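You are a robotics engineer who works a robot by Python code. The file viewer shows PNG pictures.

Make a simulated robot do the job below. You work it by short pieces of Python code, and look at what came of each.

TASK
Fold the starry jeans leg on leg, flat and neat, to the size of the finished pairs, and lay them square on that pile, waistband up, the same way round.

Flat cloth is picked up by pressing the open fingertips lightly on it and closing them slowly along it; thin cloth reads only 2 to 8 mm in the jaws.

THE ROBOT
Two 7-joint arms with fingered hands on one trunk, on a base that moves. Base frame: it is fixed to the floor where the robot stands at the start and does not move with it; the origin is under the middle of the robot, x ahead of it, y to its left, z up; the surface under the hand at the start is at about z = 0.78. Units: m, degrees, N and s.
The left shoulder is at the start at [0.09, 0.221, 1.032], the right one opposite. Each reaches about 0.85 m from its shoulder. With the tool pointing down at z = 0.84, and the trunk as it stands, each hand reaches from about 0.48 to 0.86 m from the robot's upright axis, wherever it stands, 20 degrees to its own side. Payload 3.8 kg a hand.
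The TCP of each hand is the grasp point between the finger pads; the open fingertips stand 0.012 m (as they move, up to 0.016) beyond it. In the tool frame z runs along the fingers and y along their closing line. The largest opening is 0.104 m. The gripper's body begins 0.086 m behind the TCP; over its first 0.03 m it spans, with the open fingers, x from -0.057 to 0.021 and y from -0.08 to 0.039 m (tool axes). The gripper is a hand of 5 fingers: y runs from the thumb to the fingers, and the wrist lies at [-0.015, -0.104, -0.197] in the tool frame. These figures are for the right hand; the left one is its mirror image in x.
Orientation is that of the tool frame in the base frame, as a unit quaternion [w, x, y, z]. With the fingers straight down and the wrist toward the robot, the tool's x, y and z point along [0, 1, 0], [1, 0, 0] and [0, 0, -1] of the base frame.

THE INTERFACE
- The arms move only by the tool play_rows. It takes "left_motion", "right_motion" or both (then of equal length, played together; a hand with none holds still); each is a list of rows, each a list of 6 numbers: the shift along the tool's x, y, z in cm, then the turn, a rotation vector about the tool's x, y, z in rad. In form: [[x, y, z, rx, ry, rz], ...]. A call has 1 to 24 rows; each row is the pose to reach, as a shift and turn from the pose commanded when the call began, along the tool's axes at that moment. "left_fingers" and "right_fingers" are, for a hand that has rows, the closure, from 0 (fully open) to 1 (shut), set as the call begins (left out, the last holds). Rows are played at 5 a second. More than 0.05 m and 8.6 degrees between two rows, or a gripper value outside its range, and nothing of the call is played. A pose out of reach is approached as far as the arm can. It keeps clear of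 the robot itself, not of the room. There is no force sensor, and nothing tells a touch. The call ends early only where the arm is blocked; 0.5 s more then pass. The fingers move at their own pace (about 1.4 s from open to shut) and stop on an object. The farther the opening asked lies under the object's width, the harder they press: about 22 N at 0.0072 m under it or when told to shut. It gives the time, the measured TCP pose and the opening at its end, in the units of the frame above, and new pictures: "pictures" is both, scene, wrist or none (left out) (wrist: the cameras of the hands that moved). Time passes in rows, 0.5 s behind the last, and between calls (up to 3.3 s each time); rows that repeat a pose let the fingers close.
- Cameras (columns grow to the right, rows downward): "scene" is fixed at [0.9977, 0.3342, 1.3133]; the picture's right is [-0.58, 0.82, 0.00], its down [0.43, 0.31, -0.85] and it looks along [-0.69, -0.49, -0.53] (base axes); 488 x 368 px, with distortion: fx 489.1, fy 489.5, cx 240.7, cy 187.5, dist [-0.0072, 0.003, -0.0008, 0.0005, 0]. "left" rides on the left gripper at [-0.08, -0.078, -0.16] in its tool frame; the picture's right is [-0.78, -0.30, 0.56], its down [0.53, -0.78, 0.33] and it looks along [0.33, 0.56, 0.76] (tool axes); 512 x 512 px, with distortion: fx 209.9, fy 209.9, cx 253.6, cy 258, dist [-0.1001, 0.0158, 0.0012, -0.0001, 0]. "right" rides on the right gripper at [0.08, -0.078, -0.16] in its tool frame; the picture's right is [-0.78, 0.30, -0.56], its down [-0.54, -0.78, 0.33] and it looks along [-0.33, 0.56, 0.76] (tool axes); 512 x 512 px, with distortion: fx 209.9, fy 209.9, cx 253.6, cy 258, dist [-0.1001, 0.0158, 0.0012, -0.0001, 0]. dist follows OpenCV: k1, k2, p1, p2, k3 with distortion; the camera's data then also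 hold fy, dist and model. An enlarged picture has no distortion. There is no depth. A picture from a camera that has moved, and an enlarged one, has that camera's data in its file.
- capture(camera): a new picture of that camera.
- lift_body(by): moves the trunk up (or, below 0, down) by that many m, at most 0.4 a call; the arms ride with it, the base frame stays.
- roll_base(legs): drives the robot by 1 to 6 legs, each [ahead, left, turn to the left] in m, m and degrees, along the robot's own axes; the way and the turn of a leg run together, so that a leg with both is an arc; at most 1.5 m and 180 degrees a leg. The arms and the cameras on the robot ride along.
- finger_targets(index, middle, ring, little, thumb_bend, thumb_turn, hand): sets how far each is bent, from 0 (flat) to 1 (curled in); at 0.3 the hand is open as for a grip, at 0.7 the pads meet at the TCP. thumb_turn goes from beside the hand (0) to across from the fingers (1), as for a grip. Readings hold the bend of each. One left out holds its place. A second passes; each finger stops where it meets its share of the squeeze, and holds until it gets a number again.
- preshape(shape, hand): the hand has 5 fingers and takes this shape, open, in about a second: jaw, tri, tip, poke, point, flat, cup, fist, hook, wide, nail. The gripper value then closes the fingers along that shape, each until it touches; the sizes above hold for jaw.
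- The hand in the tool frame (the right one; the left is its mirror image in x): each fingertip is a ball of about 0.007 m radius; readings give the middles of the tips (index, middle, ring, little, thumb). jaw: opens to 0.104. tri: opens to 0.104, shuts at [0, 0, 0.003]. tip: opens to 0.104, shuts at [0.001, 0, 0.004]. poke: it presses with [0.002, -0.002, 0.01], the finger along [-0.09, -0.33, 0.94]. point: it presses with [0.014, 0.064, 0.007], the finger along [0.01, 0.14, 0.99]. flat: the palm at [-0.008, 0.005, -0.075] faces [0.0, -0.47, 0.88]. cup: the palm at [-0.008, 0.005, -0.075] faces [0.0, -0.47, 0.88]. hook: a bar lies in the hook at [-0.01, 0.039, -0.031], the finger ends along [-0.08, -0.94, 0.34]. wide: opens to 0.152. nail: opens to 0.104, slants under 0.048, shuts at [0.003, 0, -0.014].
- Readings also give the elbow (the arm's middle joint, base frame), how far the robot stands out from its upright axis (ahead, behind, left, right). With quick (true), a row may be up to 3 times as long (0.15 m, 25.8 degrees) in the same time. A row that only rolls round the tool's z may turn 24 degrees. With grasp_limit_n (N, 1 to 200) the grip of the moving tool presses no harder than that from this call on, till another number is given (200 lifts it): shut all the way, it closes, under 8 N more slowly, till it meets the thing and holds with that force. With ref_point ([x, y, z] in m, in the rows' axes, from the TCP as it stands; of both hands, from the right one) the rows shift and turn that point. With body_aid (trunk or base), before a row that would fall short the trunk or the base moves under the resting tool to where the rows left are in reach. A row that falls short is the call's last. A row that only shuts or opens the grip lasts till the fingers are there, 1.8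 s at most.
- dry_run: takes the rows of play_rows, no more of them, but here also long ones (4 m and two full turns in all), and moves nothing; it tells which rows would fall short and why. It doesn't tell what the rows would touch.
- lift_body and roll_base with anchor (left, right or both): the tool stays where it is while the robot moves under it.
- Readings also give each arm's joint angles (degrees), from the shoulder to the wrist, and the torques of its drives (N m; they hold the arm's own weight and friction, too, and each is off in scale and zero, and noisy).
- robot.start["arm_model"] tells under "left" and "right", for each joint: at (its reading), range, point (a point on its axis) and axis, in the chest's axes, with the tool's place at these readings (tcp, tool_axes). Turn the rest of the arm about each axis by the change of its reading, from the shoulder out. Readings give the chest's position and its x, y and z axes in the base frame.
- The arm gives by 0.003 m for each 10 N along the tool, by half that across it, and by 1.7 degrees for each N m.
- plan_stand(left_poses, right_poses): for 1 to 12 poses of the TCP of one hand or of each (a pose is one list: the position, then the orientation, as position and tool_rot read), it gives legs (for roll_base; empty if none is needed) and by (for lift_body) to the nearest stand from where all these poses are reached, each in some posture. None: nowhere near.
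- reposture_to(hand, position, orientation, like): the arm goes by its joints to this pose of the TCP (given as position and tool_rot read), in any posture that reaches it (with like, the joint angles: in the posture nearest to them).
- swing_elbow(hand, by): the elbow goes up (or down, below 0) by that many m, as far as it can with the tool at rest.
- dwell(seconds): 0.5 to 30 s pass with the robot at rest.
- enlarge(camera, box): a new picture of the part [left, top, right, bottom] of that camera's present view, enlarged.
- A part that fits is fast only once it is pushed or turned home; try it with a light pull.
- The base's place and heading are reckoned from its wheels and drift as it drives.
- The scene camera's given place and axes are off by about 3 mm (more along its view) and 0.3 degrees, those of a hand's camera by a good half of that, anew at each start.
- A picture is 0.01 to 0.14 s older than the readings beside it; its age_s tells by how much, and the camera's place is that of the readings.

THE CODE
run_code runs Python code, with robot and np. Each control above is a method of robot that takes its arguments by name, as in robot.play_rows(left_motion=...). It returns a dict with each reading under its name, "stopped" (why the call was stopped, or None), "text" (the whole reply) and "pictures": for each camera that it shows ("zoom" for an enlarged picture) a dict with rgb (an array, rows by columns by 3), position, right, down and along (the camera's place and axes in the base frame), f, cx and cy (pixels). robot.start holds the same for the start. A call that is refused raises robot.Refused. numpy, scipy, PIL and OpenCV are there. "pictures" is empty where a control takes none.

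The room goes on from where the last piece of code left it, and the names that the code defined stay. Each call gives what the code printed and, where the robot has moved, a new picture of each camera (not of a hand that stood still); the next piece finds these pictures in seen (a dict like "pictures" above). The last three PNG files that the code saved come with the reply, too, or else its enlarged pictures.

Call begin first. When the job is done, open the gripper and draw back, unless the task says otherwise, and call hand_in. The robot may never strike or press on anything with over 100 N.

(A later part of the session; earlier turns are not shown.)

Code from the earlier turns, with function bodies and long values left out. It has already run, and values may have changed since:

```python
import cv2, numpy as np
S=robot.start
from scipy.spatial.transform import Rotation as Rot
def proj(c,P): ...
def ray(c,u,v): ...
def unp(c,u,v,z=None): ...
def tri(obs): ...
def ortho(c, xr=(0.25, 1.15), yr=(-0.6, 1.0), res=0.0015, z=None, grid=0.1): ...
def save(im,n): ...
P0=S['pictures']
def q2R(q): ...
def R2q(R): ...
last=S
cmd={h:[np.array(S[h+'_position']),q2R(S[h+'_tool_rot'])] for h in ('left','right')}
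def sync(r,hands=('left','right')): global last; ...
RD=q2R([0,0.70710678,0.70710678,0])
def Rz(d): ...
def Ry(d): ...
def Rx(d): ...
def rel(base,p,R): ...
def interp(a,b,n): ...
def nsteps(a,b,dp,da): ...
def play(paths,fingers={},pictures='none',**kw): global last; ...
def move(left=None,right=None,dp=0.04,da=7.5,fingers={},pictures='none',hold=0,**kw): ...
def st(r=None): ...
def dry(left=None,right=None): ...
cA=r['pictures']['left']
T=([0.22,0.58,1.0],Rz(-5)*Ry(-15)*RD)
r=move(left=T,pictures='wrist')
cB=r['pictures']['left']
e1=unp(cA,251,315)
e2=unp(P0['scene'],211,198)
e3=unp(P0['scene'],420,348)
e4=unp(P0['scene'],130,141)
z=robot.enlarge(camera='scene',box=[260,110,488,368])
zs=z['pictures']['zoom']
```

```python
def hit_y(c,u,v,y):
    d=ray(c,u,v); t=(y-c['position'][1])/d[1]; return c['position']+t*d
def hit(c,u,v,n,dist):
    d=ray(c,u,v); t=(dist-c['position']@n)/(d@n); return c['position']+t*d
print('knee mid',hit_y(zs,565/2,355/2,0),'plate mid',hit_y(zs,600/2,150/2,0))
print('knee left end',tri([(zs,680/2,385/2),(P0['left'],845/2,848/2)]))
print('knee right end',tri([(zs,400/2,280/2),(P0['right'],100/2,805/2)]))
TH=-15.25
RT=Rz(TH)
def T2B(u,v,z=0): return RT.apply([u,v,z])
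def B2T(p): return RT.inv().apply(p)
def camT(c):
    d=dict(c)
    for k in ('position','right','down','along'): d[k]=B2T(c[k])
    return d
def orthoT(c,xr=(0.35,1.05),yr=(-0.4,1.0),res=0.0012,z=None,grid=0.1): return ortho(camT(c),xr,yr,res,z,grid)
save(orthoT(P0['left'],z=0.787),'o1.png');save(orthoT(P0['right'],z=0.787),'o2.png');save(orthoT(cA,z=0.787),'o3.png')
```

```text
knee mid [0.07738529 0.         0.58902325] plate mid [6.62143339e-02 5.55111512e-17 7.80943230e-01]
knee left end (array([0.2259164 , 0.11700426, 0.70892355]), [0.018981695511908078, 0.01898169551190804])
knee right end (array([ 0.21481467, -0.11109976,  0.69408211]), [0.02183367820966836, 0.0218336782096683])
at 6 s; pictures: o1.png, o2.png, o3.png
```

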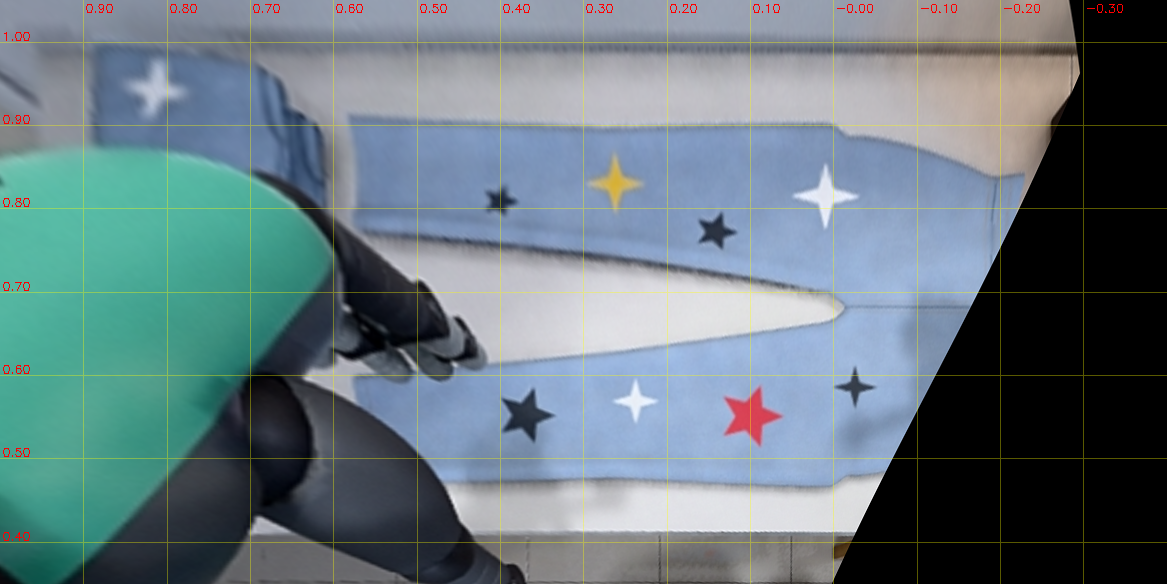

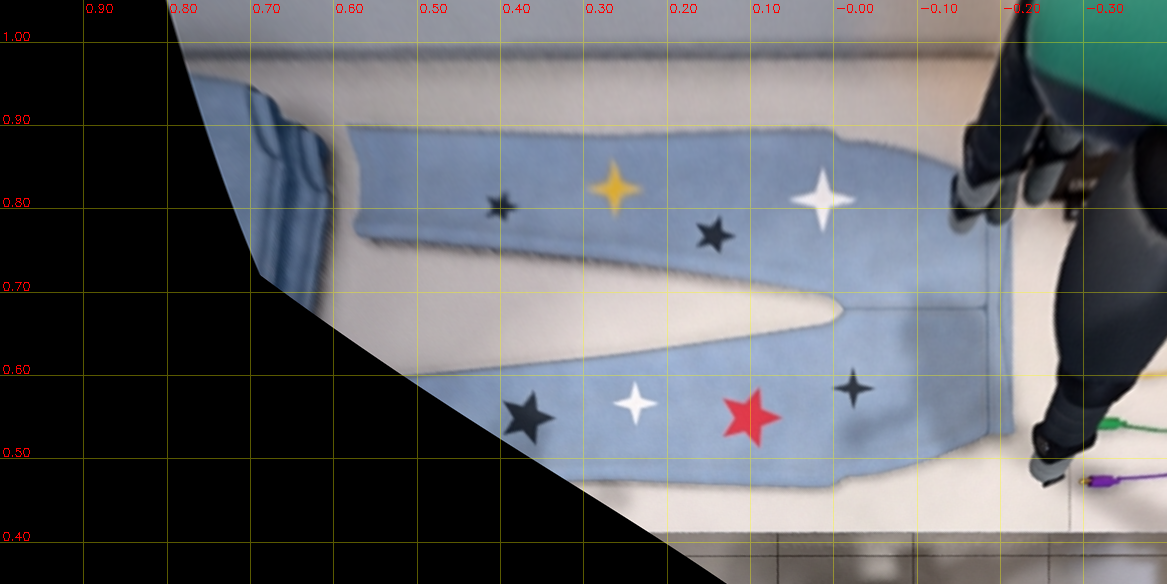

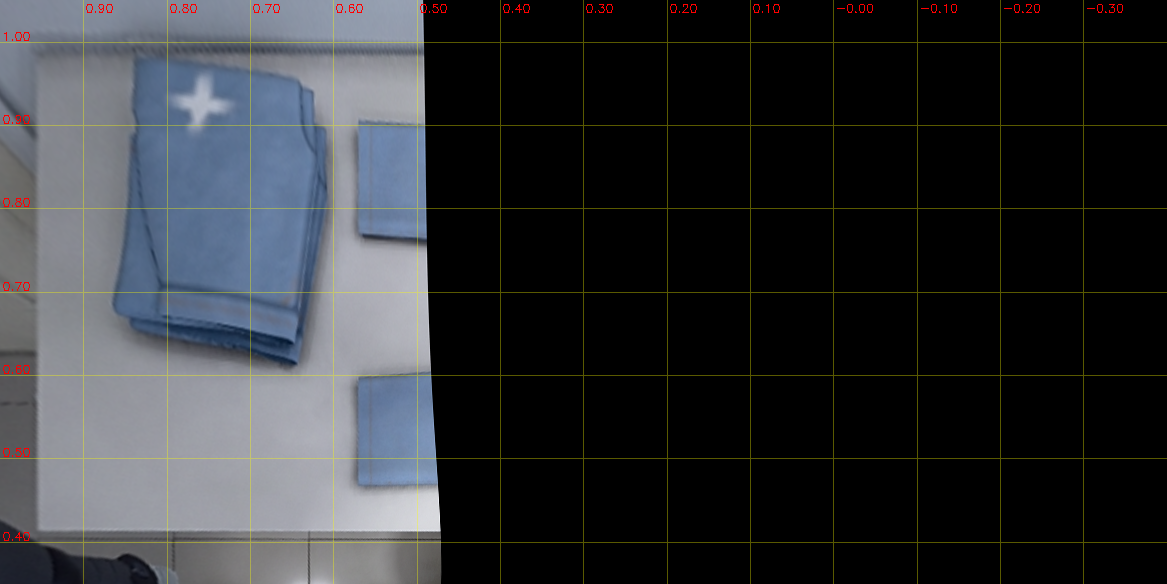

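```python
RTD=RT*RD
def PT(u,v,z,yaw=0,pitch=0,roll=0):
    # pitch>0: fingers point away from the robot (about the hand's own x), yaw about vertical
    return (T2B(u,v,z), RT*Rz(yaw)*Ry(-pitch)*Rx(roll)*RD)
def pl(T): return [float(x) for x in T[0]]+R2q(T[1])
move(left=([0.42,0.45,1.05],Rz(0)*RD))
r=move(left=([0.46,0.28,1.05],RD)); st()
L=[PT(0.48,0.52,0.8),PT(0.68,0.52,0.98),PT(0.89,0.52,0.8)]
R_=[PT(0.50,-0.10,0.8),PT(0.68,-0.10,0.96),PT(0.87,-0.10,0.8)]
r=robot.plan_stand(left_poses=[pl(x) for x in L],right_poses=[pl(x) for x in R_]); print(r['text'])
```

```text
left [0.4619 0.2807 1.0484] err mm [ 1.9  0.7 -1.6] deg [ 0.1  0.1 -0.2] w 0.1039 q [108.7, 76.0, -51.3, 122.8, 86.1, -98.4, 43.5] elb [0.1811, 0.4979, 1.0544]
right [ 0.4324 -0.2454  1.0698] err mm [-1.9  0.8 -0.3] deg [0.1 0.1 0. ] w 0.1035 q [22.4, 115.6, 32.7, 125.8, 107.6, -76.9, 47.4] elb [0.0985, -0.4784, 1.1767]
base [-0.0011, -0.0035, -0.2] chest [0.0506, -0.0006, 1.0447] [-0.125, 0.331] t 9.4
legs: None
by: None
at 9 s; pictures: scene, left
```

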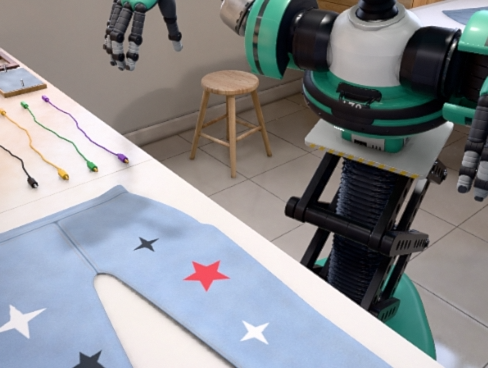

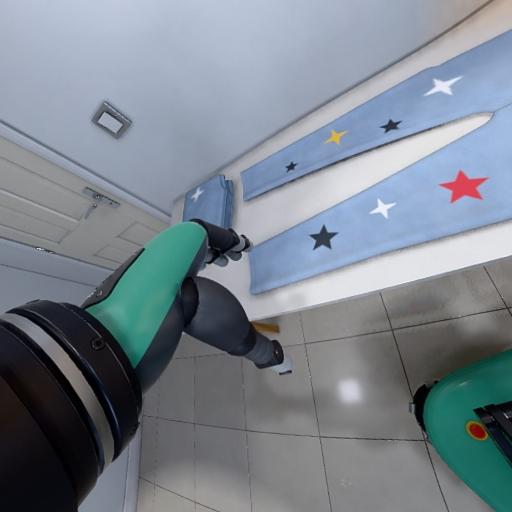

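```python
from scipy.optimize import least_squares
AM=S['arm_model']
def fk_chest(h,q):
    m=AM[h]; R=np.eye(3); t=np.zeros(3); pts=[]
    for i in range(7):
        a=np.array(m['axis'][i]); p=np.array(m['point'][i])
        pts.append(R@p+t)
        Ri=Rot.from_rotvec(a/np.linalg.norm(a)*np.radians(q[i]-m['at'][i])).as_matrix()
        t=R@(p-Ri@p)+t; R=R@Ri
    return R@np.array(m['tcp'])+t, R@np.array(m['tool_axes']).T, pts
def fk(h,q,cp,ca):
    p,R,pts=fk_chest(h,q); C=np.array(ca).T
    return C@p+cp, C@R,[C@x+cp for x in pts]
print(fk('left',last['left_joint angles'],np.array(last['chest position']),last['chest axes'])[:2])
import re
def quick(h,T):
    r=robot.dry_run(**{h+'_motion':[rel(cmd[h],*T)]}); t=r['text'].split('\n')[0]
    return t[:230]
for x,y,pitch in [(0.30,0.33,0),(0.35,0.33,0),(0.40,0.33,0),(0.45,0.33,0),(0.70,0.33,0),(0.75,0.33,0),(0.80,0.33,0),(0.80,0.33,15),(0.84,0.33,15),(0.33,0.33,-15)]:
    print(x,y,pitch,quick('left',([x,y,0.8],Ry(-pitch)*RD)))
```

```text
(array([0.46100946, 0.2798117 , 1.04936037]), array([[ 4.68000569e-03,  9.99960848e-01, -1.46221836e-04],
       [ 9.99986333e-01, -4.74388105e-03,  2.21603218e-03],
       [ 2.16725315e-03, -1.56406888e-04, -9.99969450e-01]]))
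0.3 0.33 0 left hand would fall short: row 1 (row 1: joint 4 at its end (1 is at the shoulder); short by 0.178 m and 0.0 degrees; the last pose is in reach with the trunk moved by 0.15 m; with body_aid the robot looks for a place from which 
0.35 0.33 0 left hand would fall short: row 1 (row 1: joint 4 at its end (1 is at the shoulder); short by 0.136 m and 0.0 degrees; the last pose is in reach with the trunk moved by 0.1 m; with body_aid the robot looks for a place from which t
0.4 0.33 0 left hand would fall short: row 1 (row 1: joint 4 at its end (1 is at the shoulder); short by 0.066 m and 0.0 degrees; the last pose is in reach with the trunk moved by 0.05 m; with body_aid the robot looks for a place from which 
0.45 0.33 0 every row is in reach
0.7 0.33 0 every row is in reach
0.75 0.33 0 every row is in reach
0.8 0.33 0 every row is in reach
0.8 0.33 15 every row is in reach
0.84 0.33 15 every row is in reach
0.33 0.33 -15 left hand would fall short: row 1 (row 1: joint 4 at its end (1 is at the shoulder); short by 0.097 m and 4.0 degrees; the last pose is in reach with the trunk moved by 0.05 m; with body_aid the robot looks for a place from which
at 9 s; pictures: scene
```

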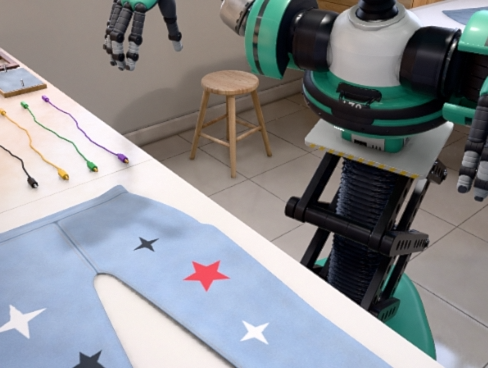

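```python
r=robot.lift_body(by=0.08); sync(r); st(); print(r['chest axes'])
r=robot.roll_base(legs=[[0,0,-15.05],[0.09,0.21,0]]); sync(r); st(); print(r['stopped'], B2T([*r['robot x, y, heading'][:2],0]))
for h,v in (('left',0.53),('right',-0.1)):
  for u,z,pitch in [(0.46,0.79,0),(0.48,0.79,0),(0.68,0.98,0),(0.85,0.9,0),(0.89,0.79,0),(0.91,0.79,0),(0.91,0.79,10)]:
    print(h,u,z,pitch,quick(h,PT(u,v,z,pitch=pitch)))
```

```text
left [0.4618 0.2808 1.1288] err mm [0. 0. 0.] deg [0. 0. 0.] w 0.1039 q [81.3, 65.2, -30.8, 118.8, 74.7, -105.2, 40.4] elb [0.1944, 0.4816, 1.1064]
right [ 0.4327 -0.2456  1.15  ] err mm [0. 0. 0.] deg [0. 0. 0.] w 0.1035 q [12.4, 121.5, 28.8, 122.3, 108.0, -68.9, 45.7] elb [0.0743, -0.4628, 1.2899]
base [-0.0011, -0.0035, -0.2] chest [0.0181, -0.0003, 1.1314] [-0.205, 0.251] t 10.9
[[0.9863, 0.0, -0.165], [0.0, 1.0, 0.0001], [0.165, -0.0001, 0.9863]]
left [0.6664 0.3273 1.1311] err mm [0. 0. 0.] deg [0. 0. 0.] w 0.1039 q [81.6, 65.0, -30.9, 118.5, 74.9, -105.5, 40.4] elb [0.4607, 0.5866, 1.1089]
right [ 0.4974 -0.171   1.1496] err mm [0. 0. 0.] deg [0. 0. 0.] w 0.1035 q [12.5, 121.6, 28.9, 122.3, 108.0, -69.0, 45.8] elb [0.0923, -0.2834, 1.2941]
base [0.1472, 0.184, -15.6] chest [0.1644, 0.177, 1.1329] [-0.206, 0.25] t 14.1
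None [0.09361895 0.21623906 0.        ]
left 0.46 0.79 0 every row is in reach
left 0.48 0.79 0 every row is in reach
left 0.68 0.98 0 every row is in reach
left 0.85 0.9 0 every row is in reach
left 0.89 0.79 0 left hand would fall short: row 1 (row 1: the arm is stretched; short by 0.042 m and 0.0 degrees; the last pose is in reach with the trunk moved by -0.15 m; with body_aid the robot looks for a place from which the rows are in reac
left 0.91 0.79 0 left hand would fall short: row 1 (row 1: the arm is stretched; short by 0.065 m and 0.0 degrees; the last pose is in reach with the trunk moved by -0.1 m; with body_aid the robot looks for a place from which the rows are in reach
left 0.91 0.79 10 left hand would fall short: row 1 (row 1: the arm is stretched; short by 0.034 m and 1.0 degrees; the last pose is in reach with the trunk moved by -0.15 m; with body_aid the robot looks for a place from which the rows are in reac
right 0.46 0.79 0 right hand would fall short: row 1 (row 1: joint 4 at its end (1 is at the shoulder); short by 0.163 m and 0.0 degrees; another posture of the arm reaches the last pose; with body_aid the robot looks for a place from which the row
right 0.48 0.79 0 every row is in reach
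right 0.68 0.98 0 every row is in reach
right 0.85 0.9 0 right hand would fall short: row 1 (row 1: joint 1, 2 at its end (1 is at the shoulder); short by 0.028 m and 0.0 degrees; another posture of the arm reaches the last pose; with body_aid the robot looks for a place from which the 
right 0.89 0.79 0 right hand would fall short: row 1 (row 1: joint 1, 2 at its end (1 is at the shoulder); short by 0.108 m and 0.0 degrees; the last pose is in reach with the trunk moved by -0.2 m; with body_aid the robot looks for a place from wh
right 0.91 0.79 0 right hand would fall short: row 1 (row 1: joint 1, 2 at its end (1 is at the shoulder); short by 0.128 m and 0.0 degrees; the last pose is in reach with the trunk moved by -0.1 m; with body_aid the robot looks for a place from wh
right 0.91 0.79 10 right hand would fall short: row 1 (row 1: joint 1, 2 at its end (1 is at the shoulder); short by 0.107 m and 2.0 degrees; the last pose is in reach with the trunk moved by -0.15 m; with body_aid the robot looks for a place from w
at 14 s; pictures: scene, right, left
```

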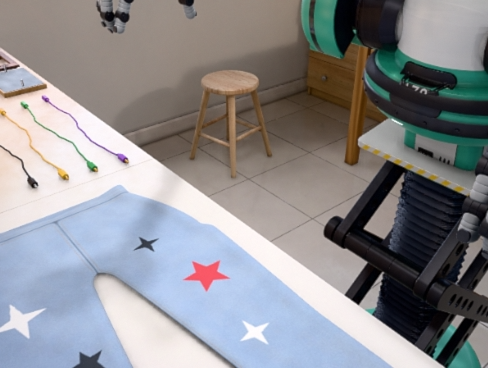

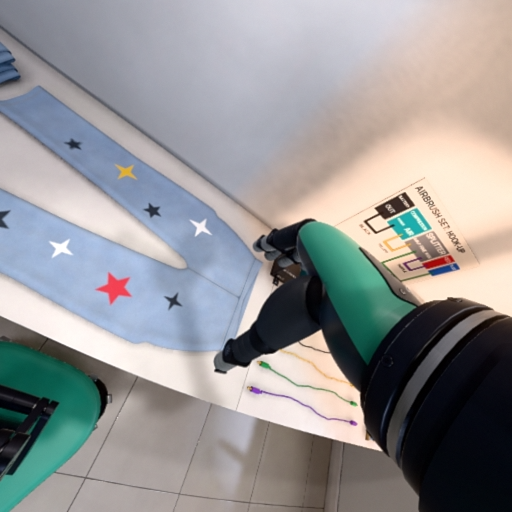

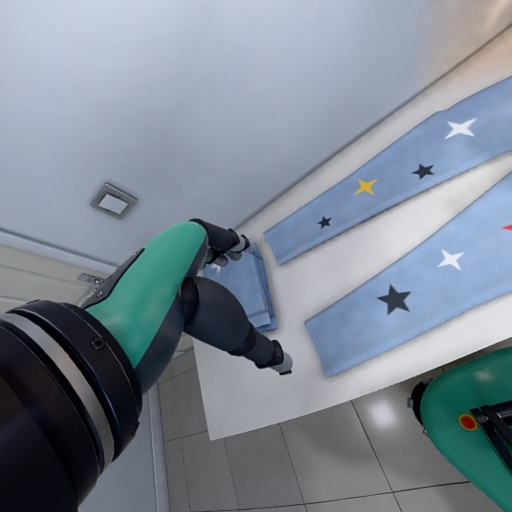

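```python
def chest_model(hh,ub,vb):
    # hh lift from start; returns chest pos & axes in the base frame
    pit=16.4+(9.5-16.4)*hh/0.08; x=0.051+(0.018-0.051)*hh/0.08; z=1.042+(1.131-1.042)*hh/0.08
    C=(RT*Ry(pit)).as_matrix()
    return T2B(ub+x,vb,z),C.T
def ik(h,T,cp,ca,q0):
    lo,hi=np.array(AM[h]['range']).T
    q0=np.clip(q0,lo+1,hi-1)
    def f(q):
        p,R,_=fk(h,q,cp,ca)
        return np.r_[(p-T[0])*1000,np.degrees((Rot.from_matrix(R)*T[1].inv()).as_rotvec())*5,(q-q0)*0.002]
    s=least_squares(f,q0,bounds=(lo+0.5,hi-0.5),max_nfev=60)
    return s.x,np.linalg.norm(s.fun[:6])
qn=np.array([81.6, 65.0, -30.9, 118.5, 74.9, -105.5, 40.4])
for e in (2,10,20,30,60,100,130,140,144):
    q=qn.copy(); q[3]=e; p,R,pts=fk_chest('left',q)
    w=p+R@np.array([0.015,-0.104,-0.197]); print(e,np.linalg.norm(w-pts[1]).round(3),np.linalg.norm(pts[5]-pts[1]).round(3),end=' | ')
print()
for hh in (-0.04,0,0.04,0.08):
    cp,ca=chest_model(hh,0,0)
    for pitch in (-15,0,15,30):
        ok=[x for x in np.arange(0.26,0.98,0.02) if ik('left',PT(x,0.32,0.79,pitch=pitch),cp,ca,qn)[1]<1]
        print(hh,pitch,round(min(ok),2),round(max(ok),2))
save(orthoT(seen['left'],z=0.787),'o1.png');save(orthoT(seen['right'],z=0.787),'o2.png')
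```

```text
2 0.621 0.621 | 10 0.623 0.623 | 20 0.621 0.621 | 30 0.614 0.614 | 60 0.567 0.567 | 100 0.445 0.445 | 130 0.318 0.317 | 140 0.27 0.27 | 144 0.25 0.25 | 
-0.04 -15 0.38 0.76
-0.04 0 0.44 0.82
-0.04 15 0.48 0.86
-0.04 30 0.52 0.9
0 -15 0.38 0.74
0 0 0.42 0.8
0 15 0.46 0.84
0 30 0.48 0.86
0.04 -15 0.34 0.72
0.04 0 0.4 0.78
0.04 15 0.42 0.82
0.04 30 0.42 0.84
0.08 -15 0.3 0.7
0.08 0 0.34 0.74
0.08 15 0.36 0.78
0.08 30 0.32 0.82
at 14 s; pictures: o1.png, o2.png
```

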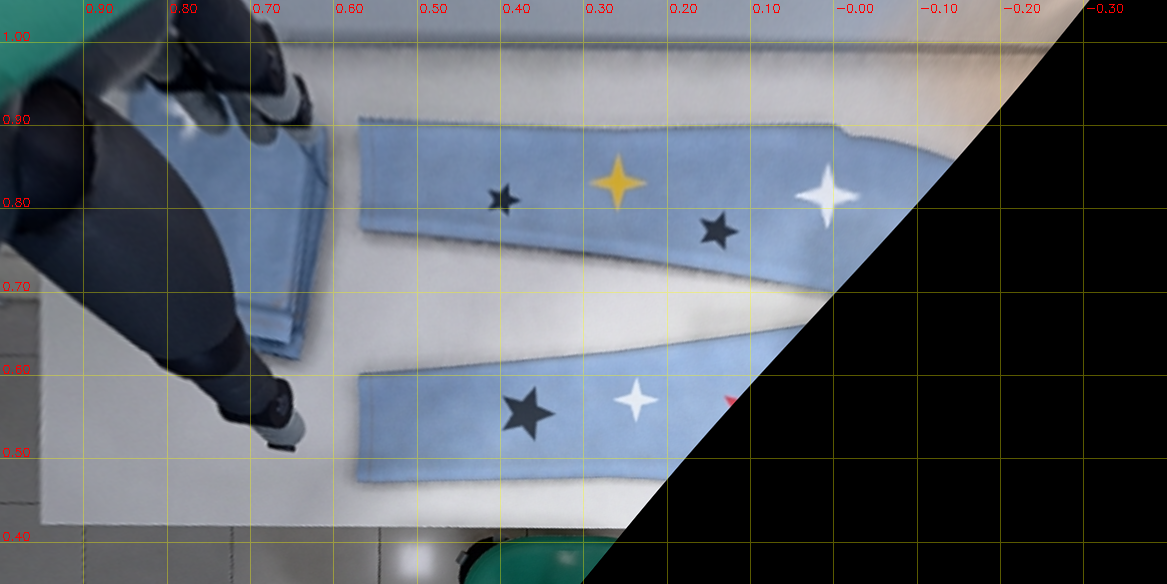

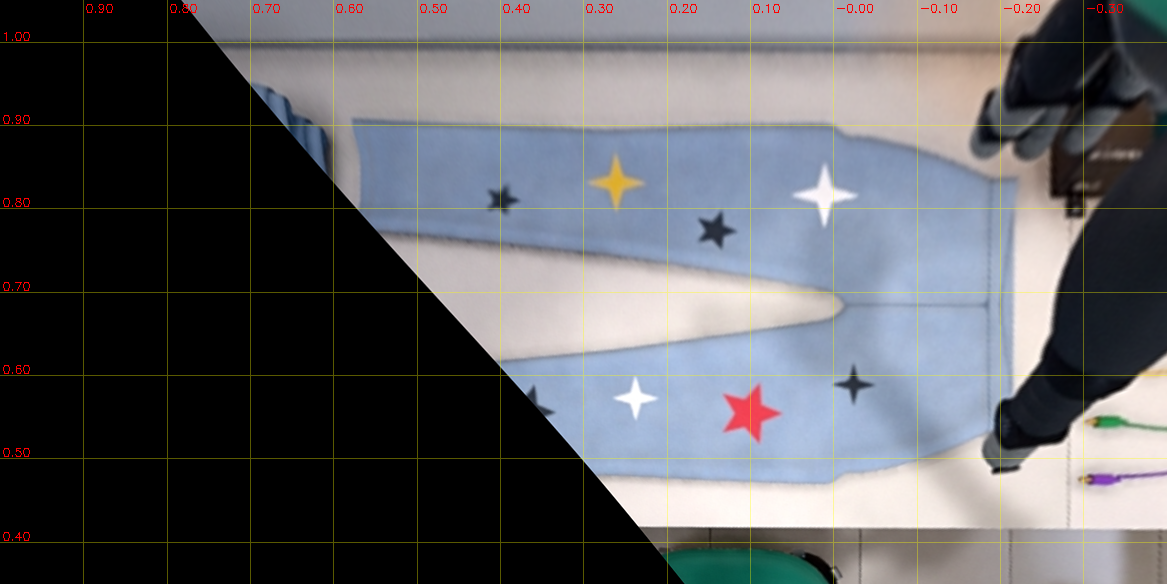

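```python
T=PT(0.55,-0.08,1.05)
r=robot.reposture_to(hand='right',position=list(map(float,T[0])),orientation=R2q(T[1]),like=[81.6, 65.0, -30.9, 118.5, 74.9, -105.5, 40.4]); sync(r); st()
r=robot.roll_base(legs=[[0.032,0,0.3]]); sync(r); st(); print(B2T([*r['robot x, y, heading'][:2],0]))
move(left=PT(0.56,0.5,1.02),right=PT(0.56,-0.08,1.02))
FT={}
for g in [0,0.1,0.2,0.3,0.4,0.5,0.6,0.7,0.8,0.9,1.0]:
    r=move(right=cmd['right'],left=cmd['left'],fingers={'right':g,'left':g},hold=1)
    FT[g]=np.array(r['right_fingertips']); print(g,r['right_gripper_width'],r['right_bend'],(FT[g]*1000).round(1).tolist(),r['clock'])
```

```text
left [0.6664 0.3275 1.1308] err mm [0. 0. 0.] deg [0. 0. 0.] w 0.1039 q [80.9, 64.9, -30.5, 118.7, 74.6, -105.5, 40.4] elb [0.4607, 0.5866, 1.1089]
right [ 0.5106 -0.2216  1.0497] err mm [0. 0. 0.] deg [0. 0. 0.] w 0.1035 q [60.8, 76.7, -25.6, 126.9, 73.5, -89.0, 41.1] elb [0.1443, -0.3423, 1.0971]
base [0.147, 0.1838, -15.6] chest [0.1639, 0.1774, 1.133] [-0.206, 0.25] t 16.3
left [0.6964 0.3208 1.1324] err mm [0. 0. 0.] deg [0. 0. 0.] w 0.1039 q [80.9, 64.9, -30.5, 118.6, 74.6, -105.5, 40.4] elb [0.494, 0.5845, 1.1085]
right [ 0.5425 -0.2291  1.05  ] err mm [0. 0. 0.] deg [0. 0. 0.] w 0.1035 q [60.6, 76.9, -25.5, 126.8, 73.6, -88.9, 41.0] elb [0.1727, -0.3466, 1.1008]
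base [0.1783, 0.174, -15.1] chest [0.1941, 0.168, 1.1343] [-0.207, 0.249] t 17.8
[0.12625415 0.21477146 0.        ]
0 0.1035 [0.3, 0.3, 0.3, 0.3, 0.3, 0.97] [[6.3, 57.6, 2.9], [-11.4, 59.1, 3.7], [-28.7, 59.0, 0.2], [-42.5, 57.5, -18.8], [-0.3, -58.8, 2.2]] 20.0
0.1 0.092 [0.34, 0.34, 0.34, 0.34, 0.35, 0.98] [[5.9, 52.7, 3.4], [-11.0, 54.2, 4.0], [-27.3, 55.4, -0.2], [-42.4, 54.1, -17.1], [-0.3, -55.0, 3.6]] 20.8
0.2 0.0821 [0.38, 0.38, 0.38, 0.4, 0.39, 0.98] [[6.1, 47.2, 4.2], [-11.2, 48.4, 4.0], [-26.3, 49.3, 0.6], [-43.1, 49.0, -15.2], [-0.3, -48.8, 3.5]] 21.7
0.3 0.0727 [0.42, 0.42, 0.42, 0.43, 0.43, 0.99] [[6.4, 43.3, 3.5], [-11.1, 44.1, 3.6], [-26.5, 43.9, 0.1], [-43.2, 44.0, -14.1], [-0.2, -43.8, 3.1]] 22.6
0.4 0.0617 [0.46, 0.46, 0.46, 0.46, 0.46, 0.99] [[6.1, 38.3, 4.2], [-10.8, 37.7, 4.3], [-26.8, 39.0, 0.6], [-43.2, 40.5, -11.3], [0.5, -39.2, 3.0]] 23.8
0.5 0.051 [0.5, 0.5, 0.5, 0.5, 0.5, 1.0] [[6.3, 31.8, 3.5], [-11.9, 33.1, 4.1], [-27.5, 34.0, -0.1], [-43.0, 36.1, -11.8], [0.1, -34.0, 3.2]] 24.9
0.6 0.0418 [0.54, 0.54, 0.54, 0.54, 0.55, 1.0] [[5.9, 28.8, 3.9], [-10.5, 27.9, 4.7], [-26.7, 29.3, 0.0], [-43.0, 31.1, -11.8], [0.3, -29.0, 2.8]] 26.2
0.7 0.0311 [0.58, 0.58, 0.58, 0.57, 0.58, 1.0] [[6.0, 22.2, 4.2], [-10.8, 23.1, 4.0], [-27.1, 23.8, 0.1], [-43.1, 26.6, -12.2], [-0.7, -23.2, 3.2]] 27.6
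0.8 0.0206 [0.63, 0.62, 0.62, 0.62, 0.62, 1.0] [[5.9, 17.0, 4.0], [-10.7, 17.1, 4.3], [-27.5, 17.4, 0.5], [-43.1, 19.5, -11.7], [0.1, -17.8, 3.4]] 28.7
0.9 0.0079 [0.66, 0.66, 0.66, 0.66, 0.67, 1.0] [[6.5, 12.2, 4.4], [-11.1, 11.7, 4.4], [-26.7, 13.4, -0.5], [-42.4, 15.2, -12.4], [-0.4, -13.4, 2.6]] 30.0
1.0 0.0 [0.7, 0.71, 0.71, 0.71, 0.72, 1.0] [[4.4, 6.7, 4.4], [-9.6, 4.3, 3.6], [-26.6, 3.5, -0.6], [-43.7, 6.1, -12.7], [-0.6, -0.8, 0.7]] 35.4
at 35 s; pictures: scene, right, left
```

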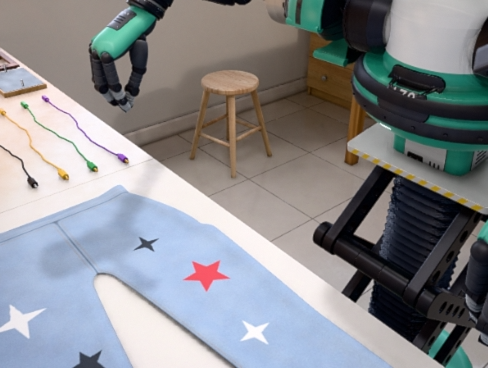

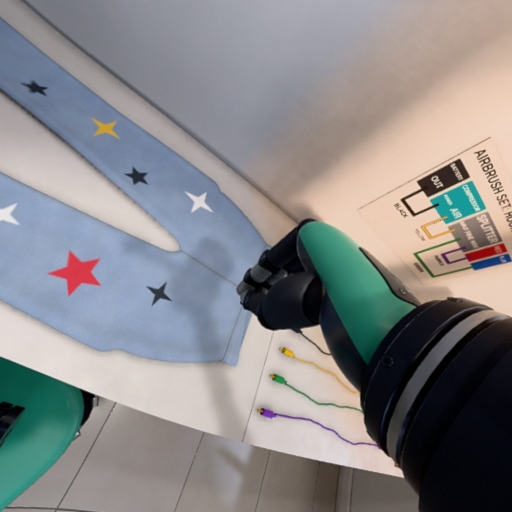

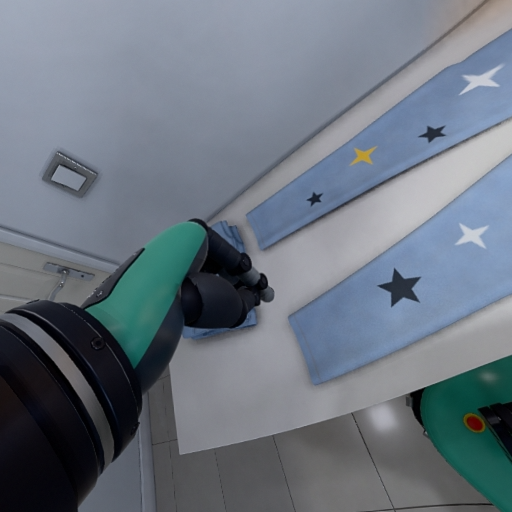

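```python
def jac_force(r,r0,h):
    q=np.array(r[h+'_joint angles']); cp=np.array(r['chest position']); ca=r['chest axes']
    p0,R0,_=fk(h,q,cp,ca); J=np.zeros((6,7))
    for i in range(7):
        d=q.copy(); d[i]+=0.1; p,R,_=fk(h,d,cp,ca)
        J[:3,i]=(p-p0)/np.radians(0.1); J[3:,i]=Rot.from_matrix(R@R0.T).as_rotvec()/np.radians(0.1)
    dt=np.array(r[h+'_joint torques'])-np.array(r0[h+'_joint torques'])
    return B2T(-np.linalg.lstsq(J[:3].T,dt,rcond=None)[0])
def tipsB(r,h): return q2R(r[h+'_tool_rot']).apply(np.array(r[h+'_fingertips']))+np.array(r[h+'_position'])
r=move(left=PT(0.685,0.47,0.86),fingers={'left':0.6},hold=2)
r=move(left=PT(0.685,0.47,0.812),dp=0.015,hold=1); r0=r
for z in np.arange(0.806,0.7895,-0.002):
    r=move(left=PT(0.685,0.47,z),hold=1)
    e=(np.array(r['left_position'])-cmd['left'][0])*1000
    F=jac_force(r,r0,'left')
    print(round(z,4),B2T(e).round(1),F.round(1),(tipsB(r,'left')[:,2]-0.007).round(4),r['left_bend'])
    if e[2]>2.5 or F[2]>12: break
```

```text
0.806 [-1.   0.9 -0.3] [-2.   1.   1.3] [0.7952 0.7946 0.7991 0.8108 0.796 ] [0.54, 0.54, 0.54, 0.54, 0.54, 1.0]
0.804 [-0.9  0.2  0.6] [-2.1  1.1  1.7] [0.7941 0.7935 0.7979 0.8096 0.7949] [0.54, 0.54, 0.54, 0.54, 0.54, 1.0]
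0.802 [-1.2  1.6 -0.9] [-2.4  1.1  1.9] [0.7906 0.79   0.7944 0.8061 0.7914] [0.54, 0.54, 0.54, 0.54, 0.54, 1.0]
0.8 [-1.4  0.4  0.2] [-2.4  1.1  1.8] [0.7897 0.7891 0.7935 0.8052 0.7905] [0.54, 0.54, 0.54, 0.54, 0.54, 1.0]
0.798 [-2.   2.4 -1.2] [-2.8  1.2  2.1] [0.7863 0.7857 0.7901 0.8018 0.7871] [0.54, 0.54, 0.54, 0.54, 0.54, 1.0]
0.796 [-0.8  1.4  0.2] [-3.   1.1  2.6] [0.7857 0.7851 0.7895 0.8012 0.7865] [0.54, 0.54, 0.54, 0.54, 0.54, 1.0]
0.794 [ 0.2  1.6 -0.5] [-2.4  1.2  2.1] [0.783  0.7824 0.7868 0.7985 0.7838] [0.54, 0.54, 0.54, 0.54, 0.54, 1.0]
0.792 [-1.2  2.   0.8] [ 1.2 -1.   1.4] [0.7826 0.7818 0.7862 0.7979 0.783 ] [0.54, 0.54, 0.54, 0.54, 0.52, 1.0]
0.79 [-0.8  1.8  2.6] [-1.3  0.2  5. ] [0.7824 0.7816 0.786  0.7977 0.7828] [0.54, 0.54, 0.54, 0.54, 0.52, 1.0]
at 44 s; pictures: scene, left
```

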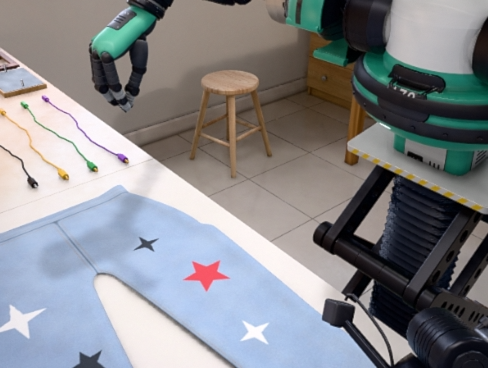

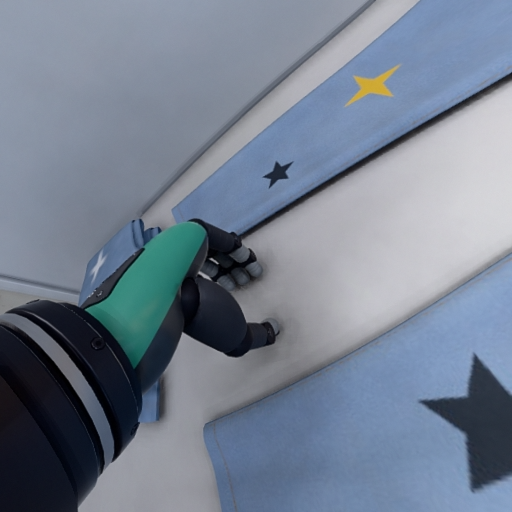

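```python
ZT=0.782; ZC=0.787
move(left=PT(0.685,0.47,0.90),dp=0.03)
r=move(left=PT(0.62,0.60,0.98),right=PT(0.62,-0.22,0.98),fingers={'right':0.6},hold=2,pictures='wrist'); st()
sv1=r['pictures']
save(orthoT(sv1['left'],xr=(0.38,1.02),yr=(0.0,0.7),res=0.0007,z=ZC,grid=0.05),'o1.png');save(orthoT(sv1['right'],xr=(0.38,1.02),yr=(-0.35,0.35),res=0.0007,z=ZC,grid=0.05),'o2.png')
```

```text
left [0.7564 0.4187 0.9771] err mm [ 0.4  2.9 -2.9] deg [0. 0. 0.] w 0.0431 q [49.4, 92.3, -32.9, 115.7, 78.1, -62.3, 28.1] elb [0.389, 0.6447, 1.1422]
right [ 0.5411 -0.3756  0.9786] err mm [ 0.8 -0.3 -1.4] deg [-0.1  0.1 -0. ] w 0.0407 q [47.3, 95.7, -32.8, 109.8, 84.4, -58.1, 19.6] elb [0.1075, -0.3424, 1.1528]
base [0.1781, 0.1741, -15.1] chest [0.1937, 0.168, 1.1337] [-0.207, 0.249] t 47.3
at 47 s; pictures: scene, right, left, o1.png, o2.png
```

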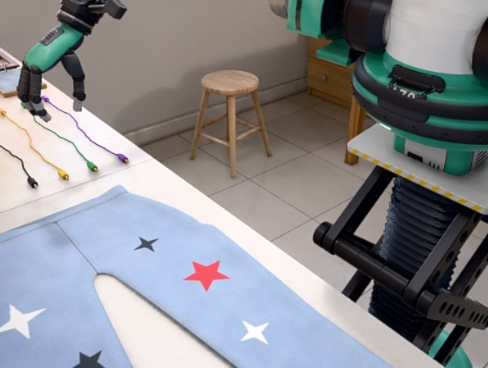

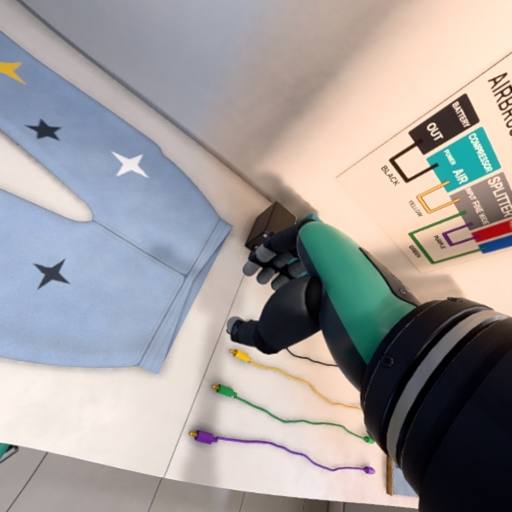

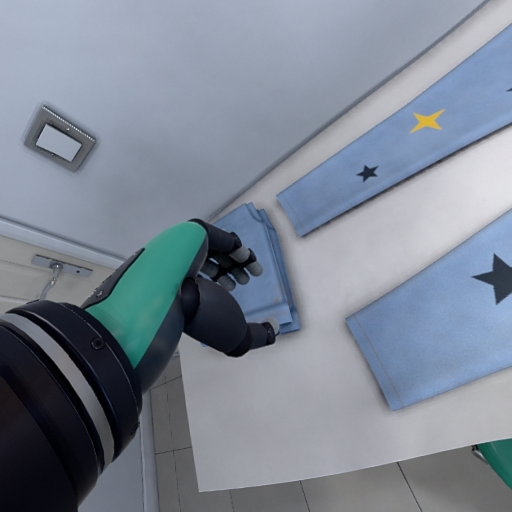

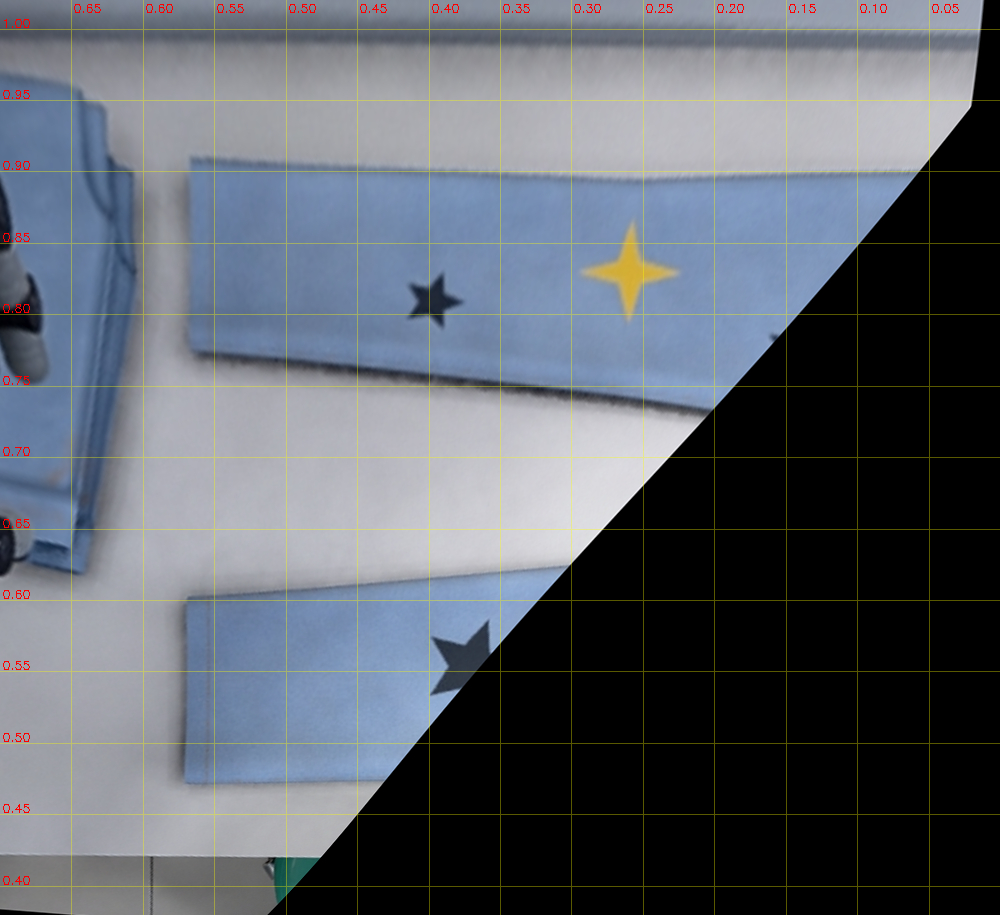

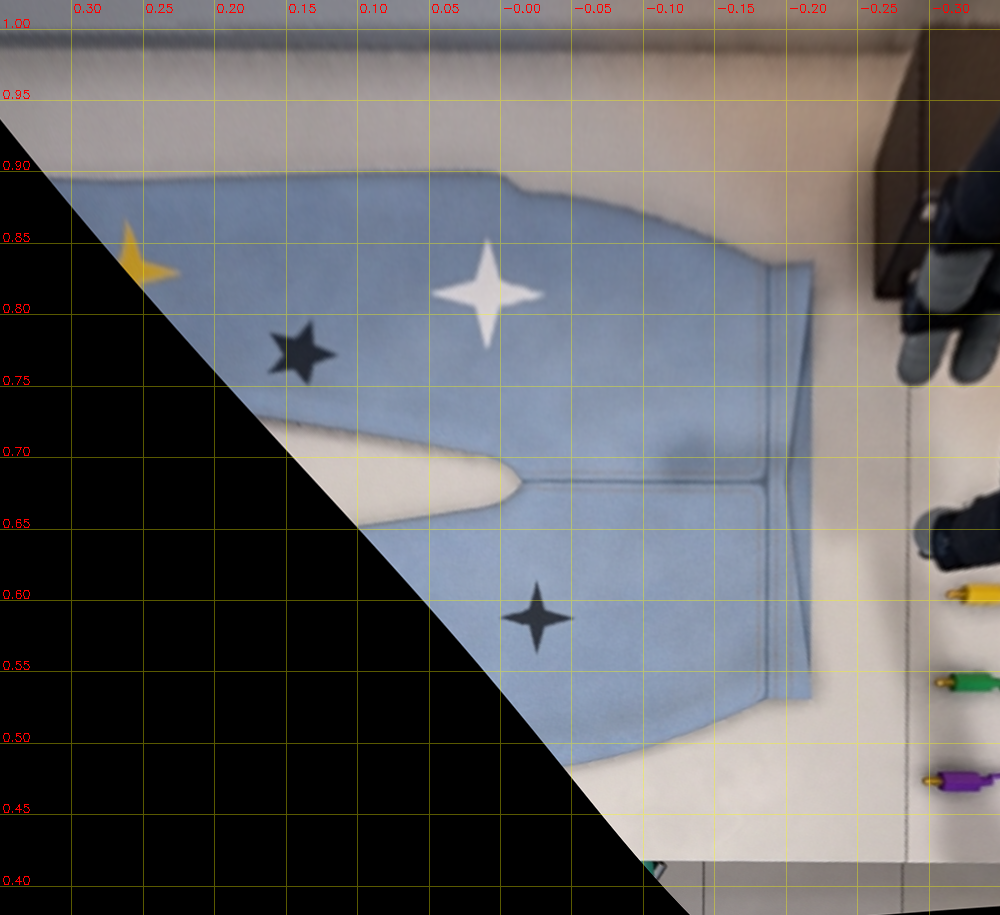

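```python
def zoom(cam,box,name,f=2):
    z=robot.enlarge(camera=cam,box=[int(b) for b in box])['pictures']['zoom']
    save(cv2.resize(z['rgb'],None,fx=f,fy=f,interpolation=cv2.INTER_CUBIC),name); return z
z1=zoom('right',[100,210,270,380],'z1.png'); z2=zoom('left',[265,170,365,270],'z2.png'); z3=zoom('scene',[20,160,180,280],'z3.png')
```

```text
at 47 s; pictures: z1.png, z2.png, z3.png
```

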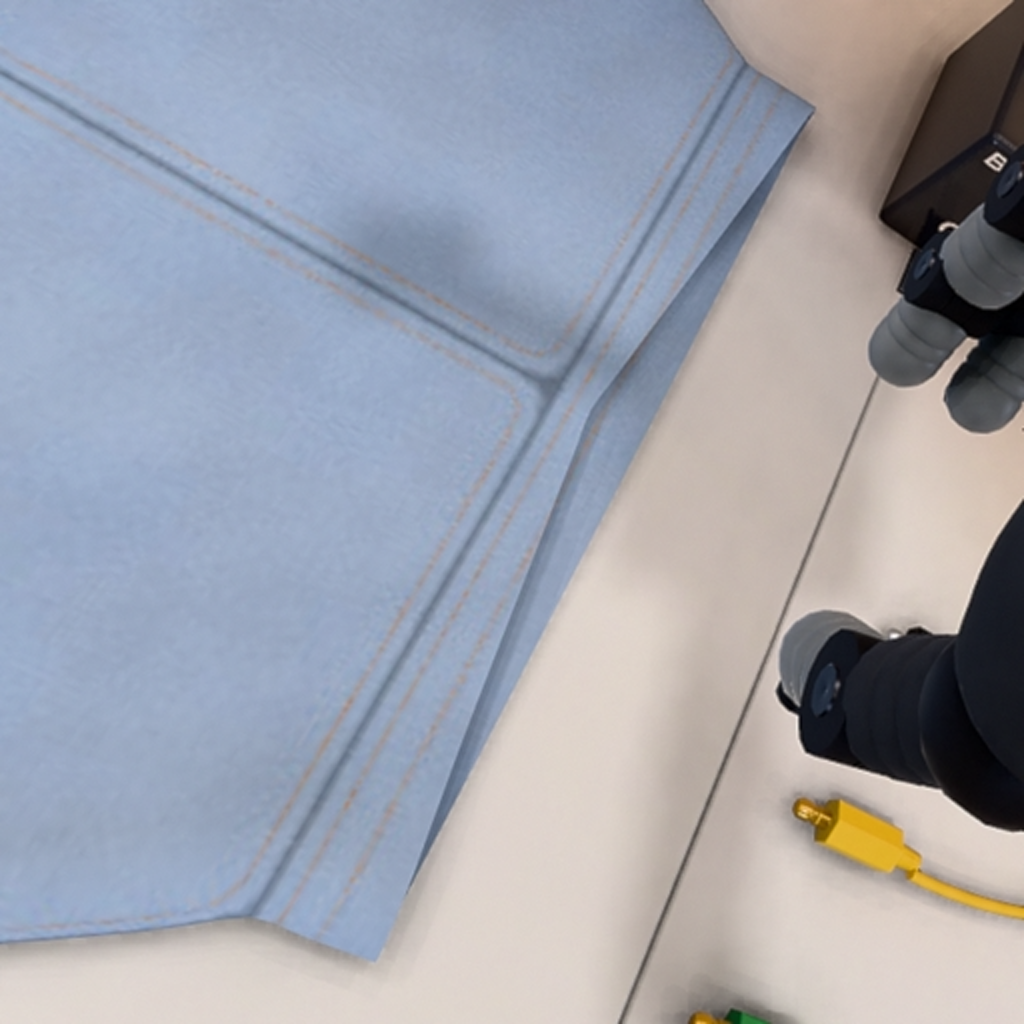

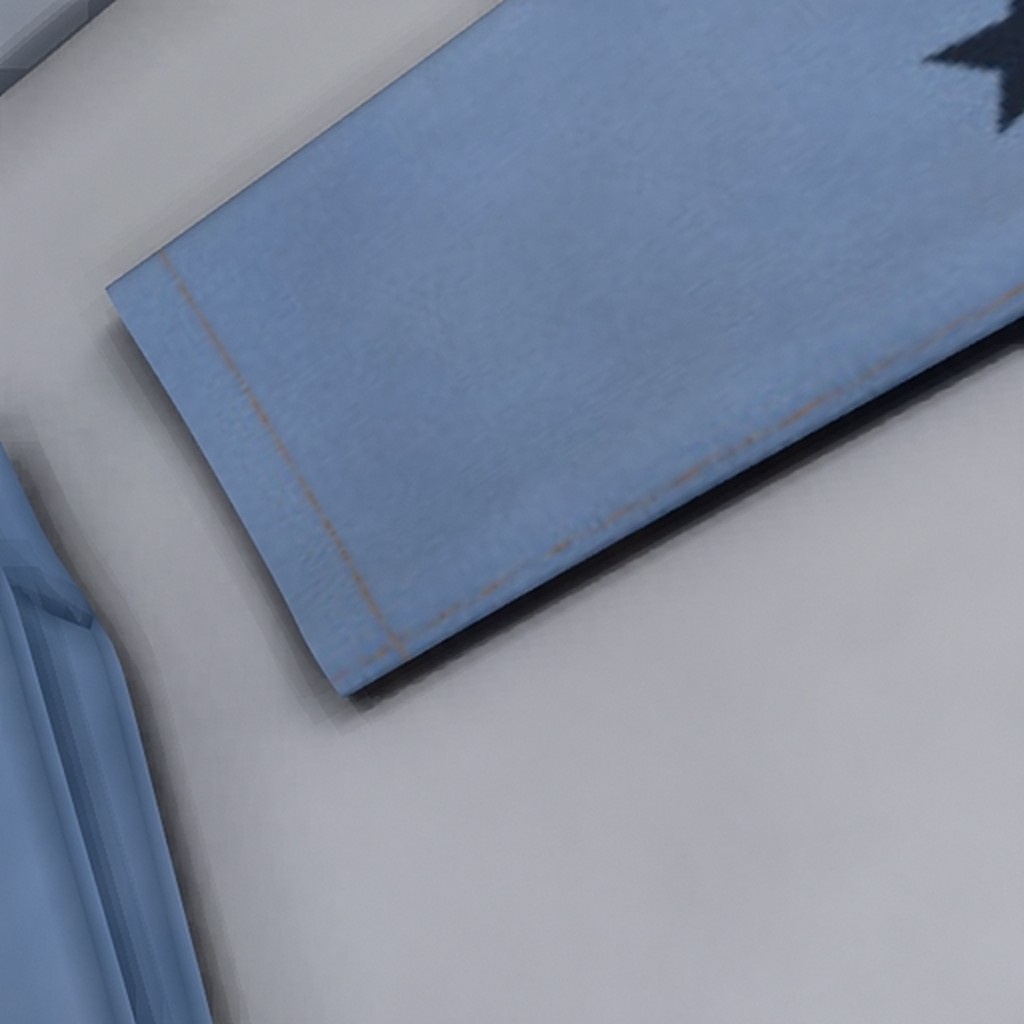

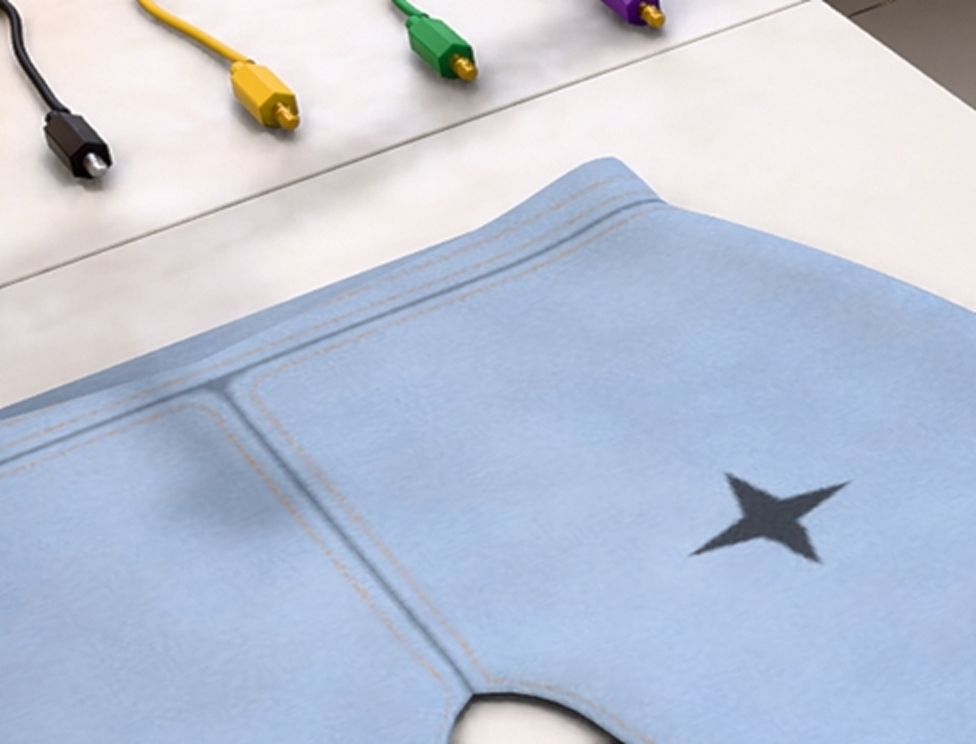

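```python
def info(r,h,r0=None):
    e=(np.array(r[h+'_position'])-cmd[h][0])*1000
    s='%s T=%s err=%s w=%.4f bend=%s tipz=%s'%(h,B2T(r[h+'_position']).round(4),B2T(e).round(1),r[h+'_gripper_width'],r[h+'_bend'],(tipsB(r,h)[:,2]-0.007).round(4))
    if r0 is not None: s+=' F=%s'%jac_force(r,r0,h).round(1)
    print(s)
GL=(0.491,0.515); GR=(0.516,-0.095)
print(quick('left',PT(*GL,0.793,pitch=3))); print(quick('right',PT(*GR,0.793,pitch=3)))
move(left=PT(*GL,0.90,pitch=3),right=PT(*GR,0.90,pitch=3),dp=0.03)
r=move(left=PT(*GL,0.815,pitch=3),right=PT(*GR,0.815,pitch=3),dp=0.02,hold=2,pictures='wrist'); r0=r; st()
for h in ('left','right'): info(r,h)
save(orthoT(r['pictures']['left'],xr=(0.40,0.65),yr=(0.35,0.62),res=0.0004,z=ZC,grid=0.05),'o1.png');save(orthoT(r['pictures']['right'],xr=(0.40,0.65),yr=(-0.22,0.05),res=0.0004,z=ZC,grid=0.05),'o2.png')
```

```text
every row is in reach
every row is in reach
left [0.6372 0.3787 0.8291] err mm [28.  11.  14.1] deg [0.4 1.  0.1] w 0.0431 q [43.1, 104.4, -61.0, 140.2, 36.3, -40.9, 68.5] elb [0.3574, 0.6525, 1.174]
right [ 0.4835 -0.2494  0.8262] err mm [ 10.7 -22.   11.2] deg [0.4 0.4 0.1] w 0.0407 q [40.0, 102.1, -57.5, 136.7, 37.3, -39.6, 66.7] elb [0.0932, -0.3333, 1.166]
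base [0.1781, 0.1741, -15.1] chest [0.1953, 0.1697, 1.1321] [-0.207, 0.249] t 50.7
left T=[0.5152 0.533  0.8291] err=[24.2 18.  14.1] w=0.0431 bend=[0.54, 0.54, 0.54, 0.54, 0.52, 1.0] tipz=[0.8197 0.819  0.8234 0.8352 0.8184]
right T=[ 0.5321 -0.1134  0.8262] err=[ 16.1 -18.4  11.2] w=0.0407 bend=[0.54, 0.54, 0.54, 0.54, 0.54, 1.0] tipz=[0.8171 0.816  0.8204 0.8323 0.8157]
at 51 s; pictures: scene, right, left, o1.png, o2.png
```

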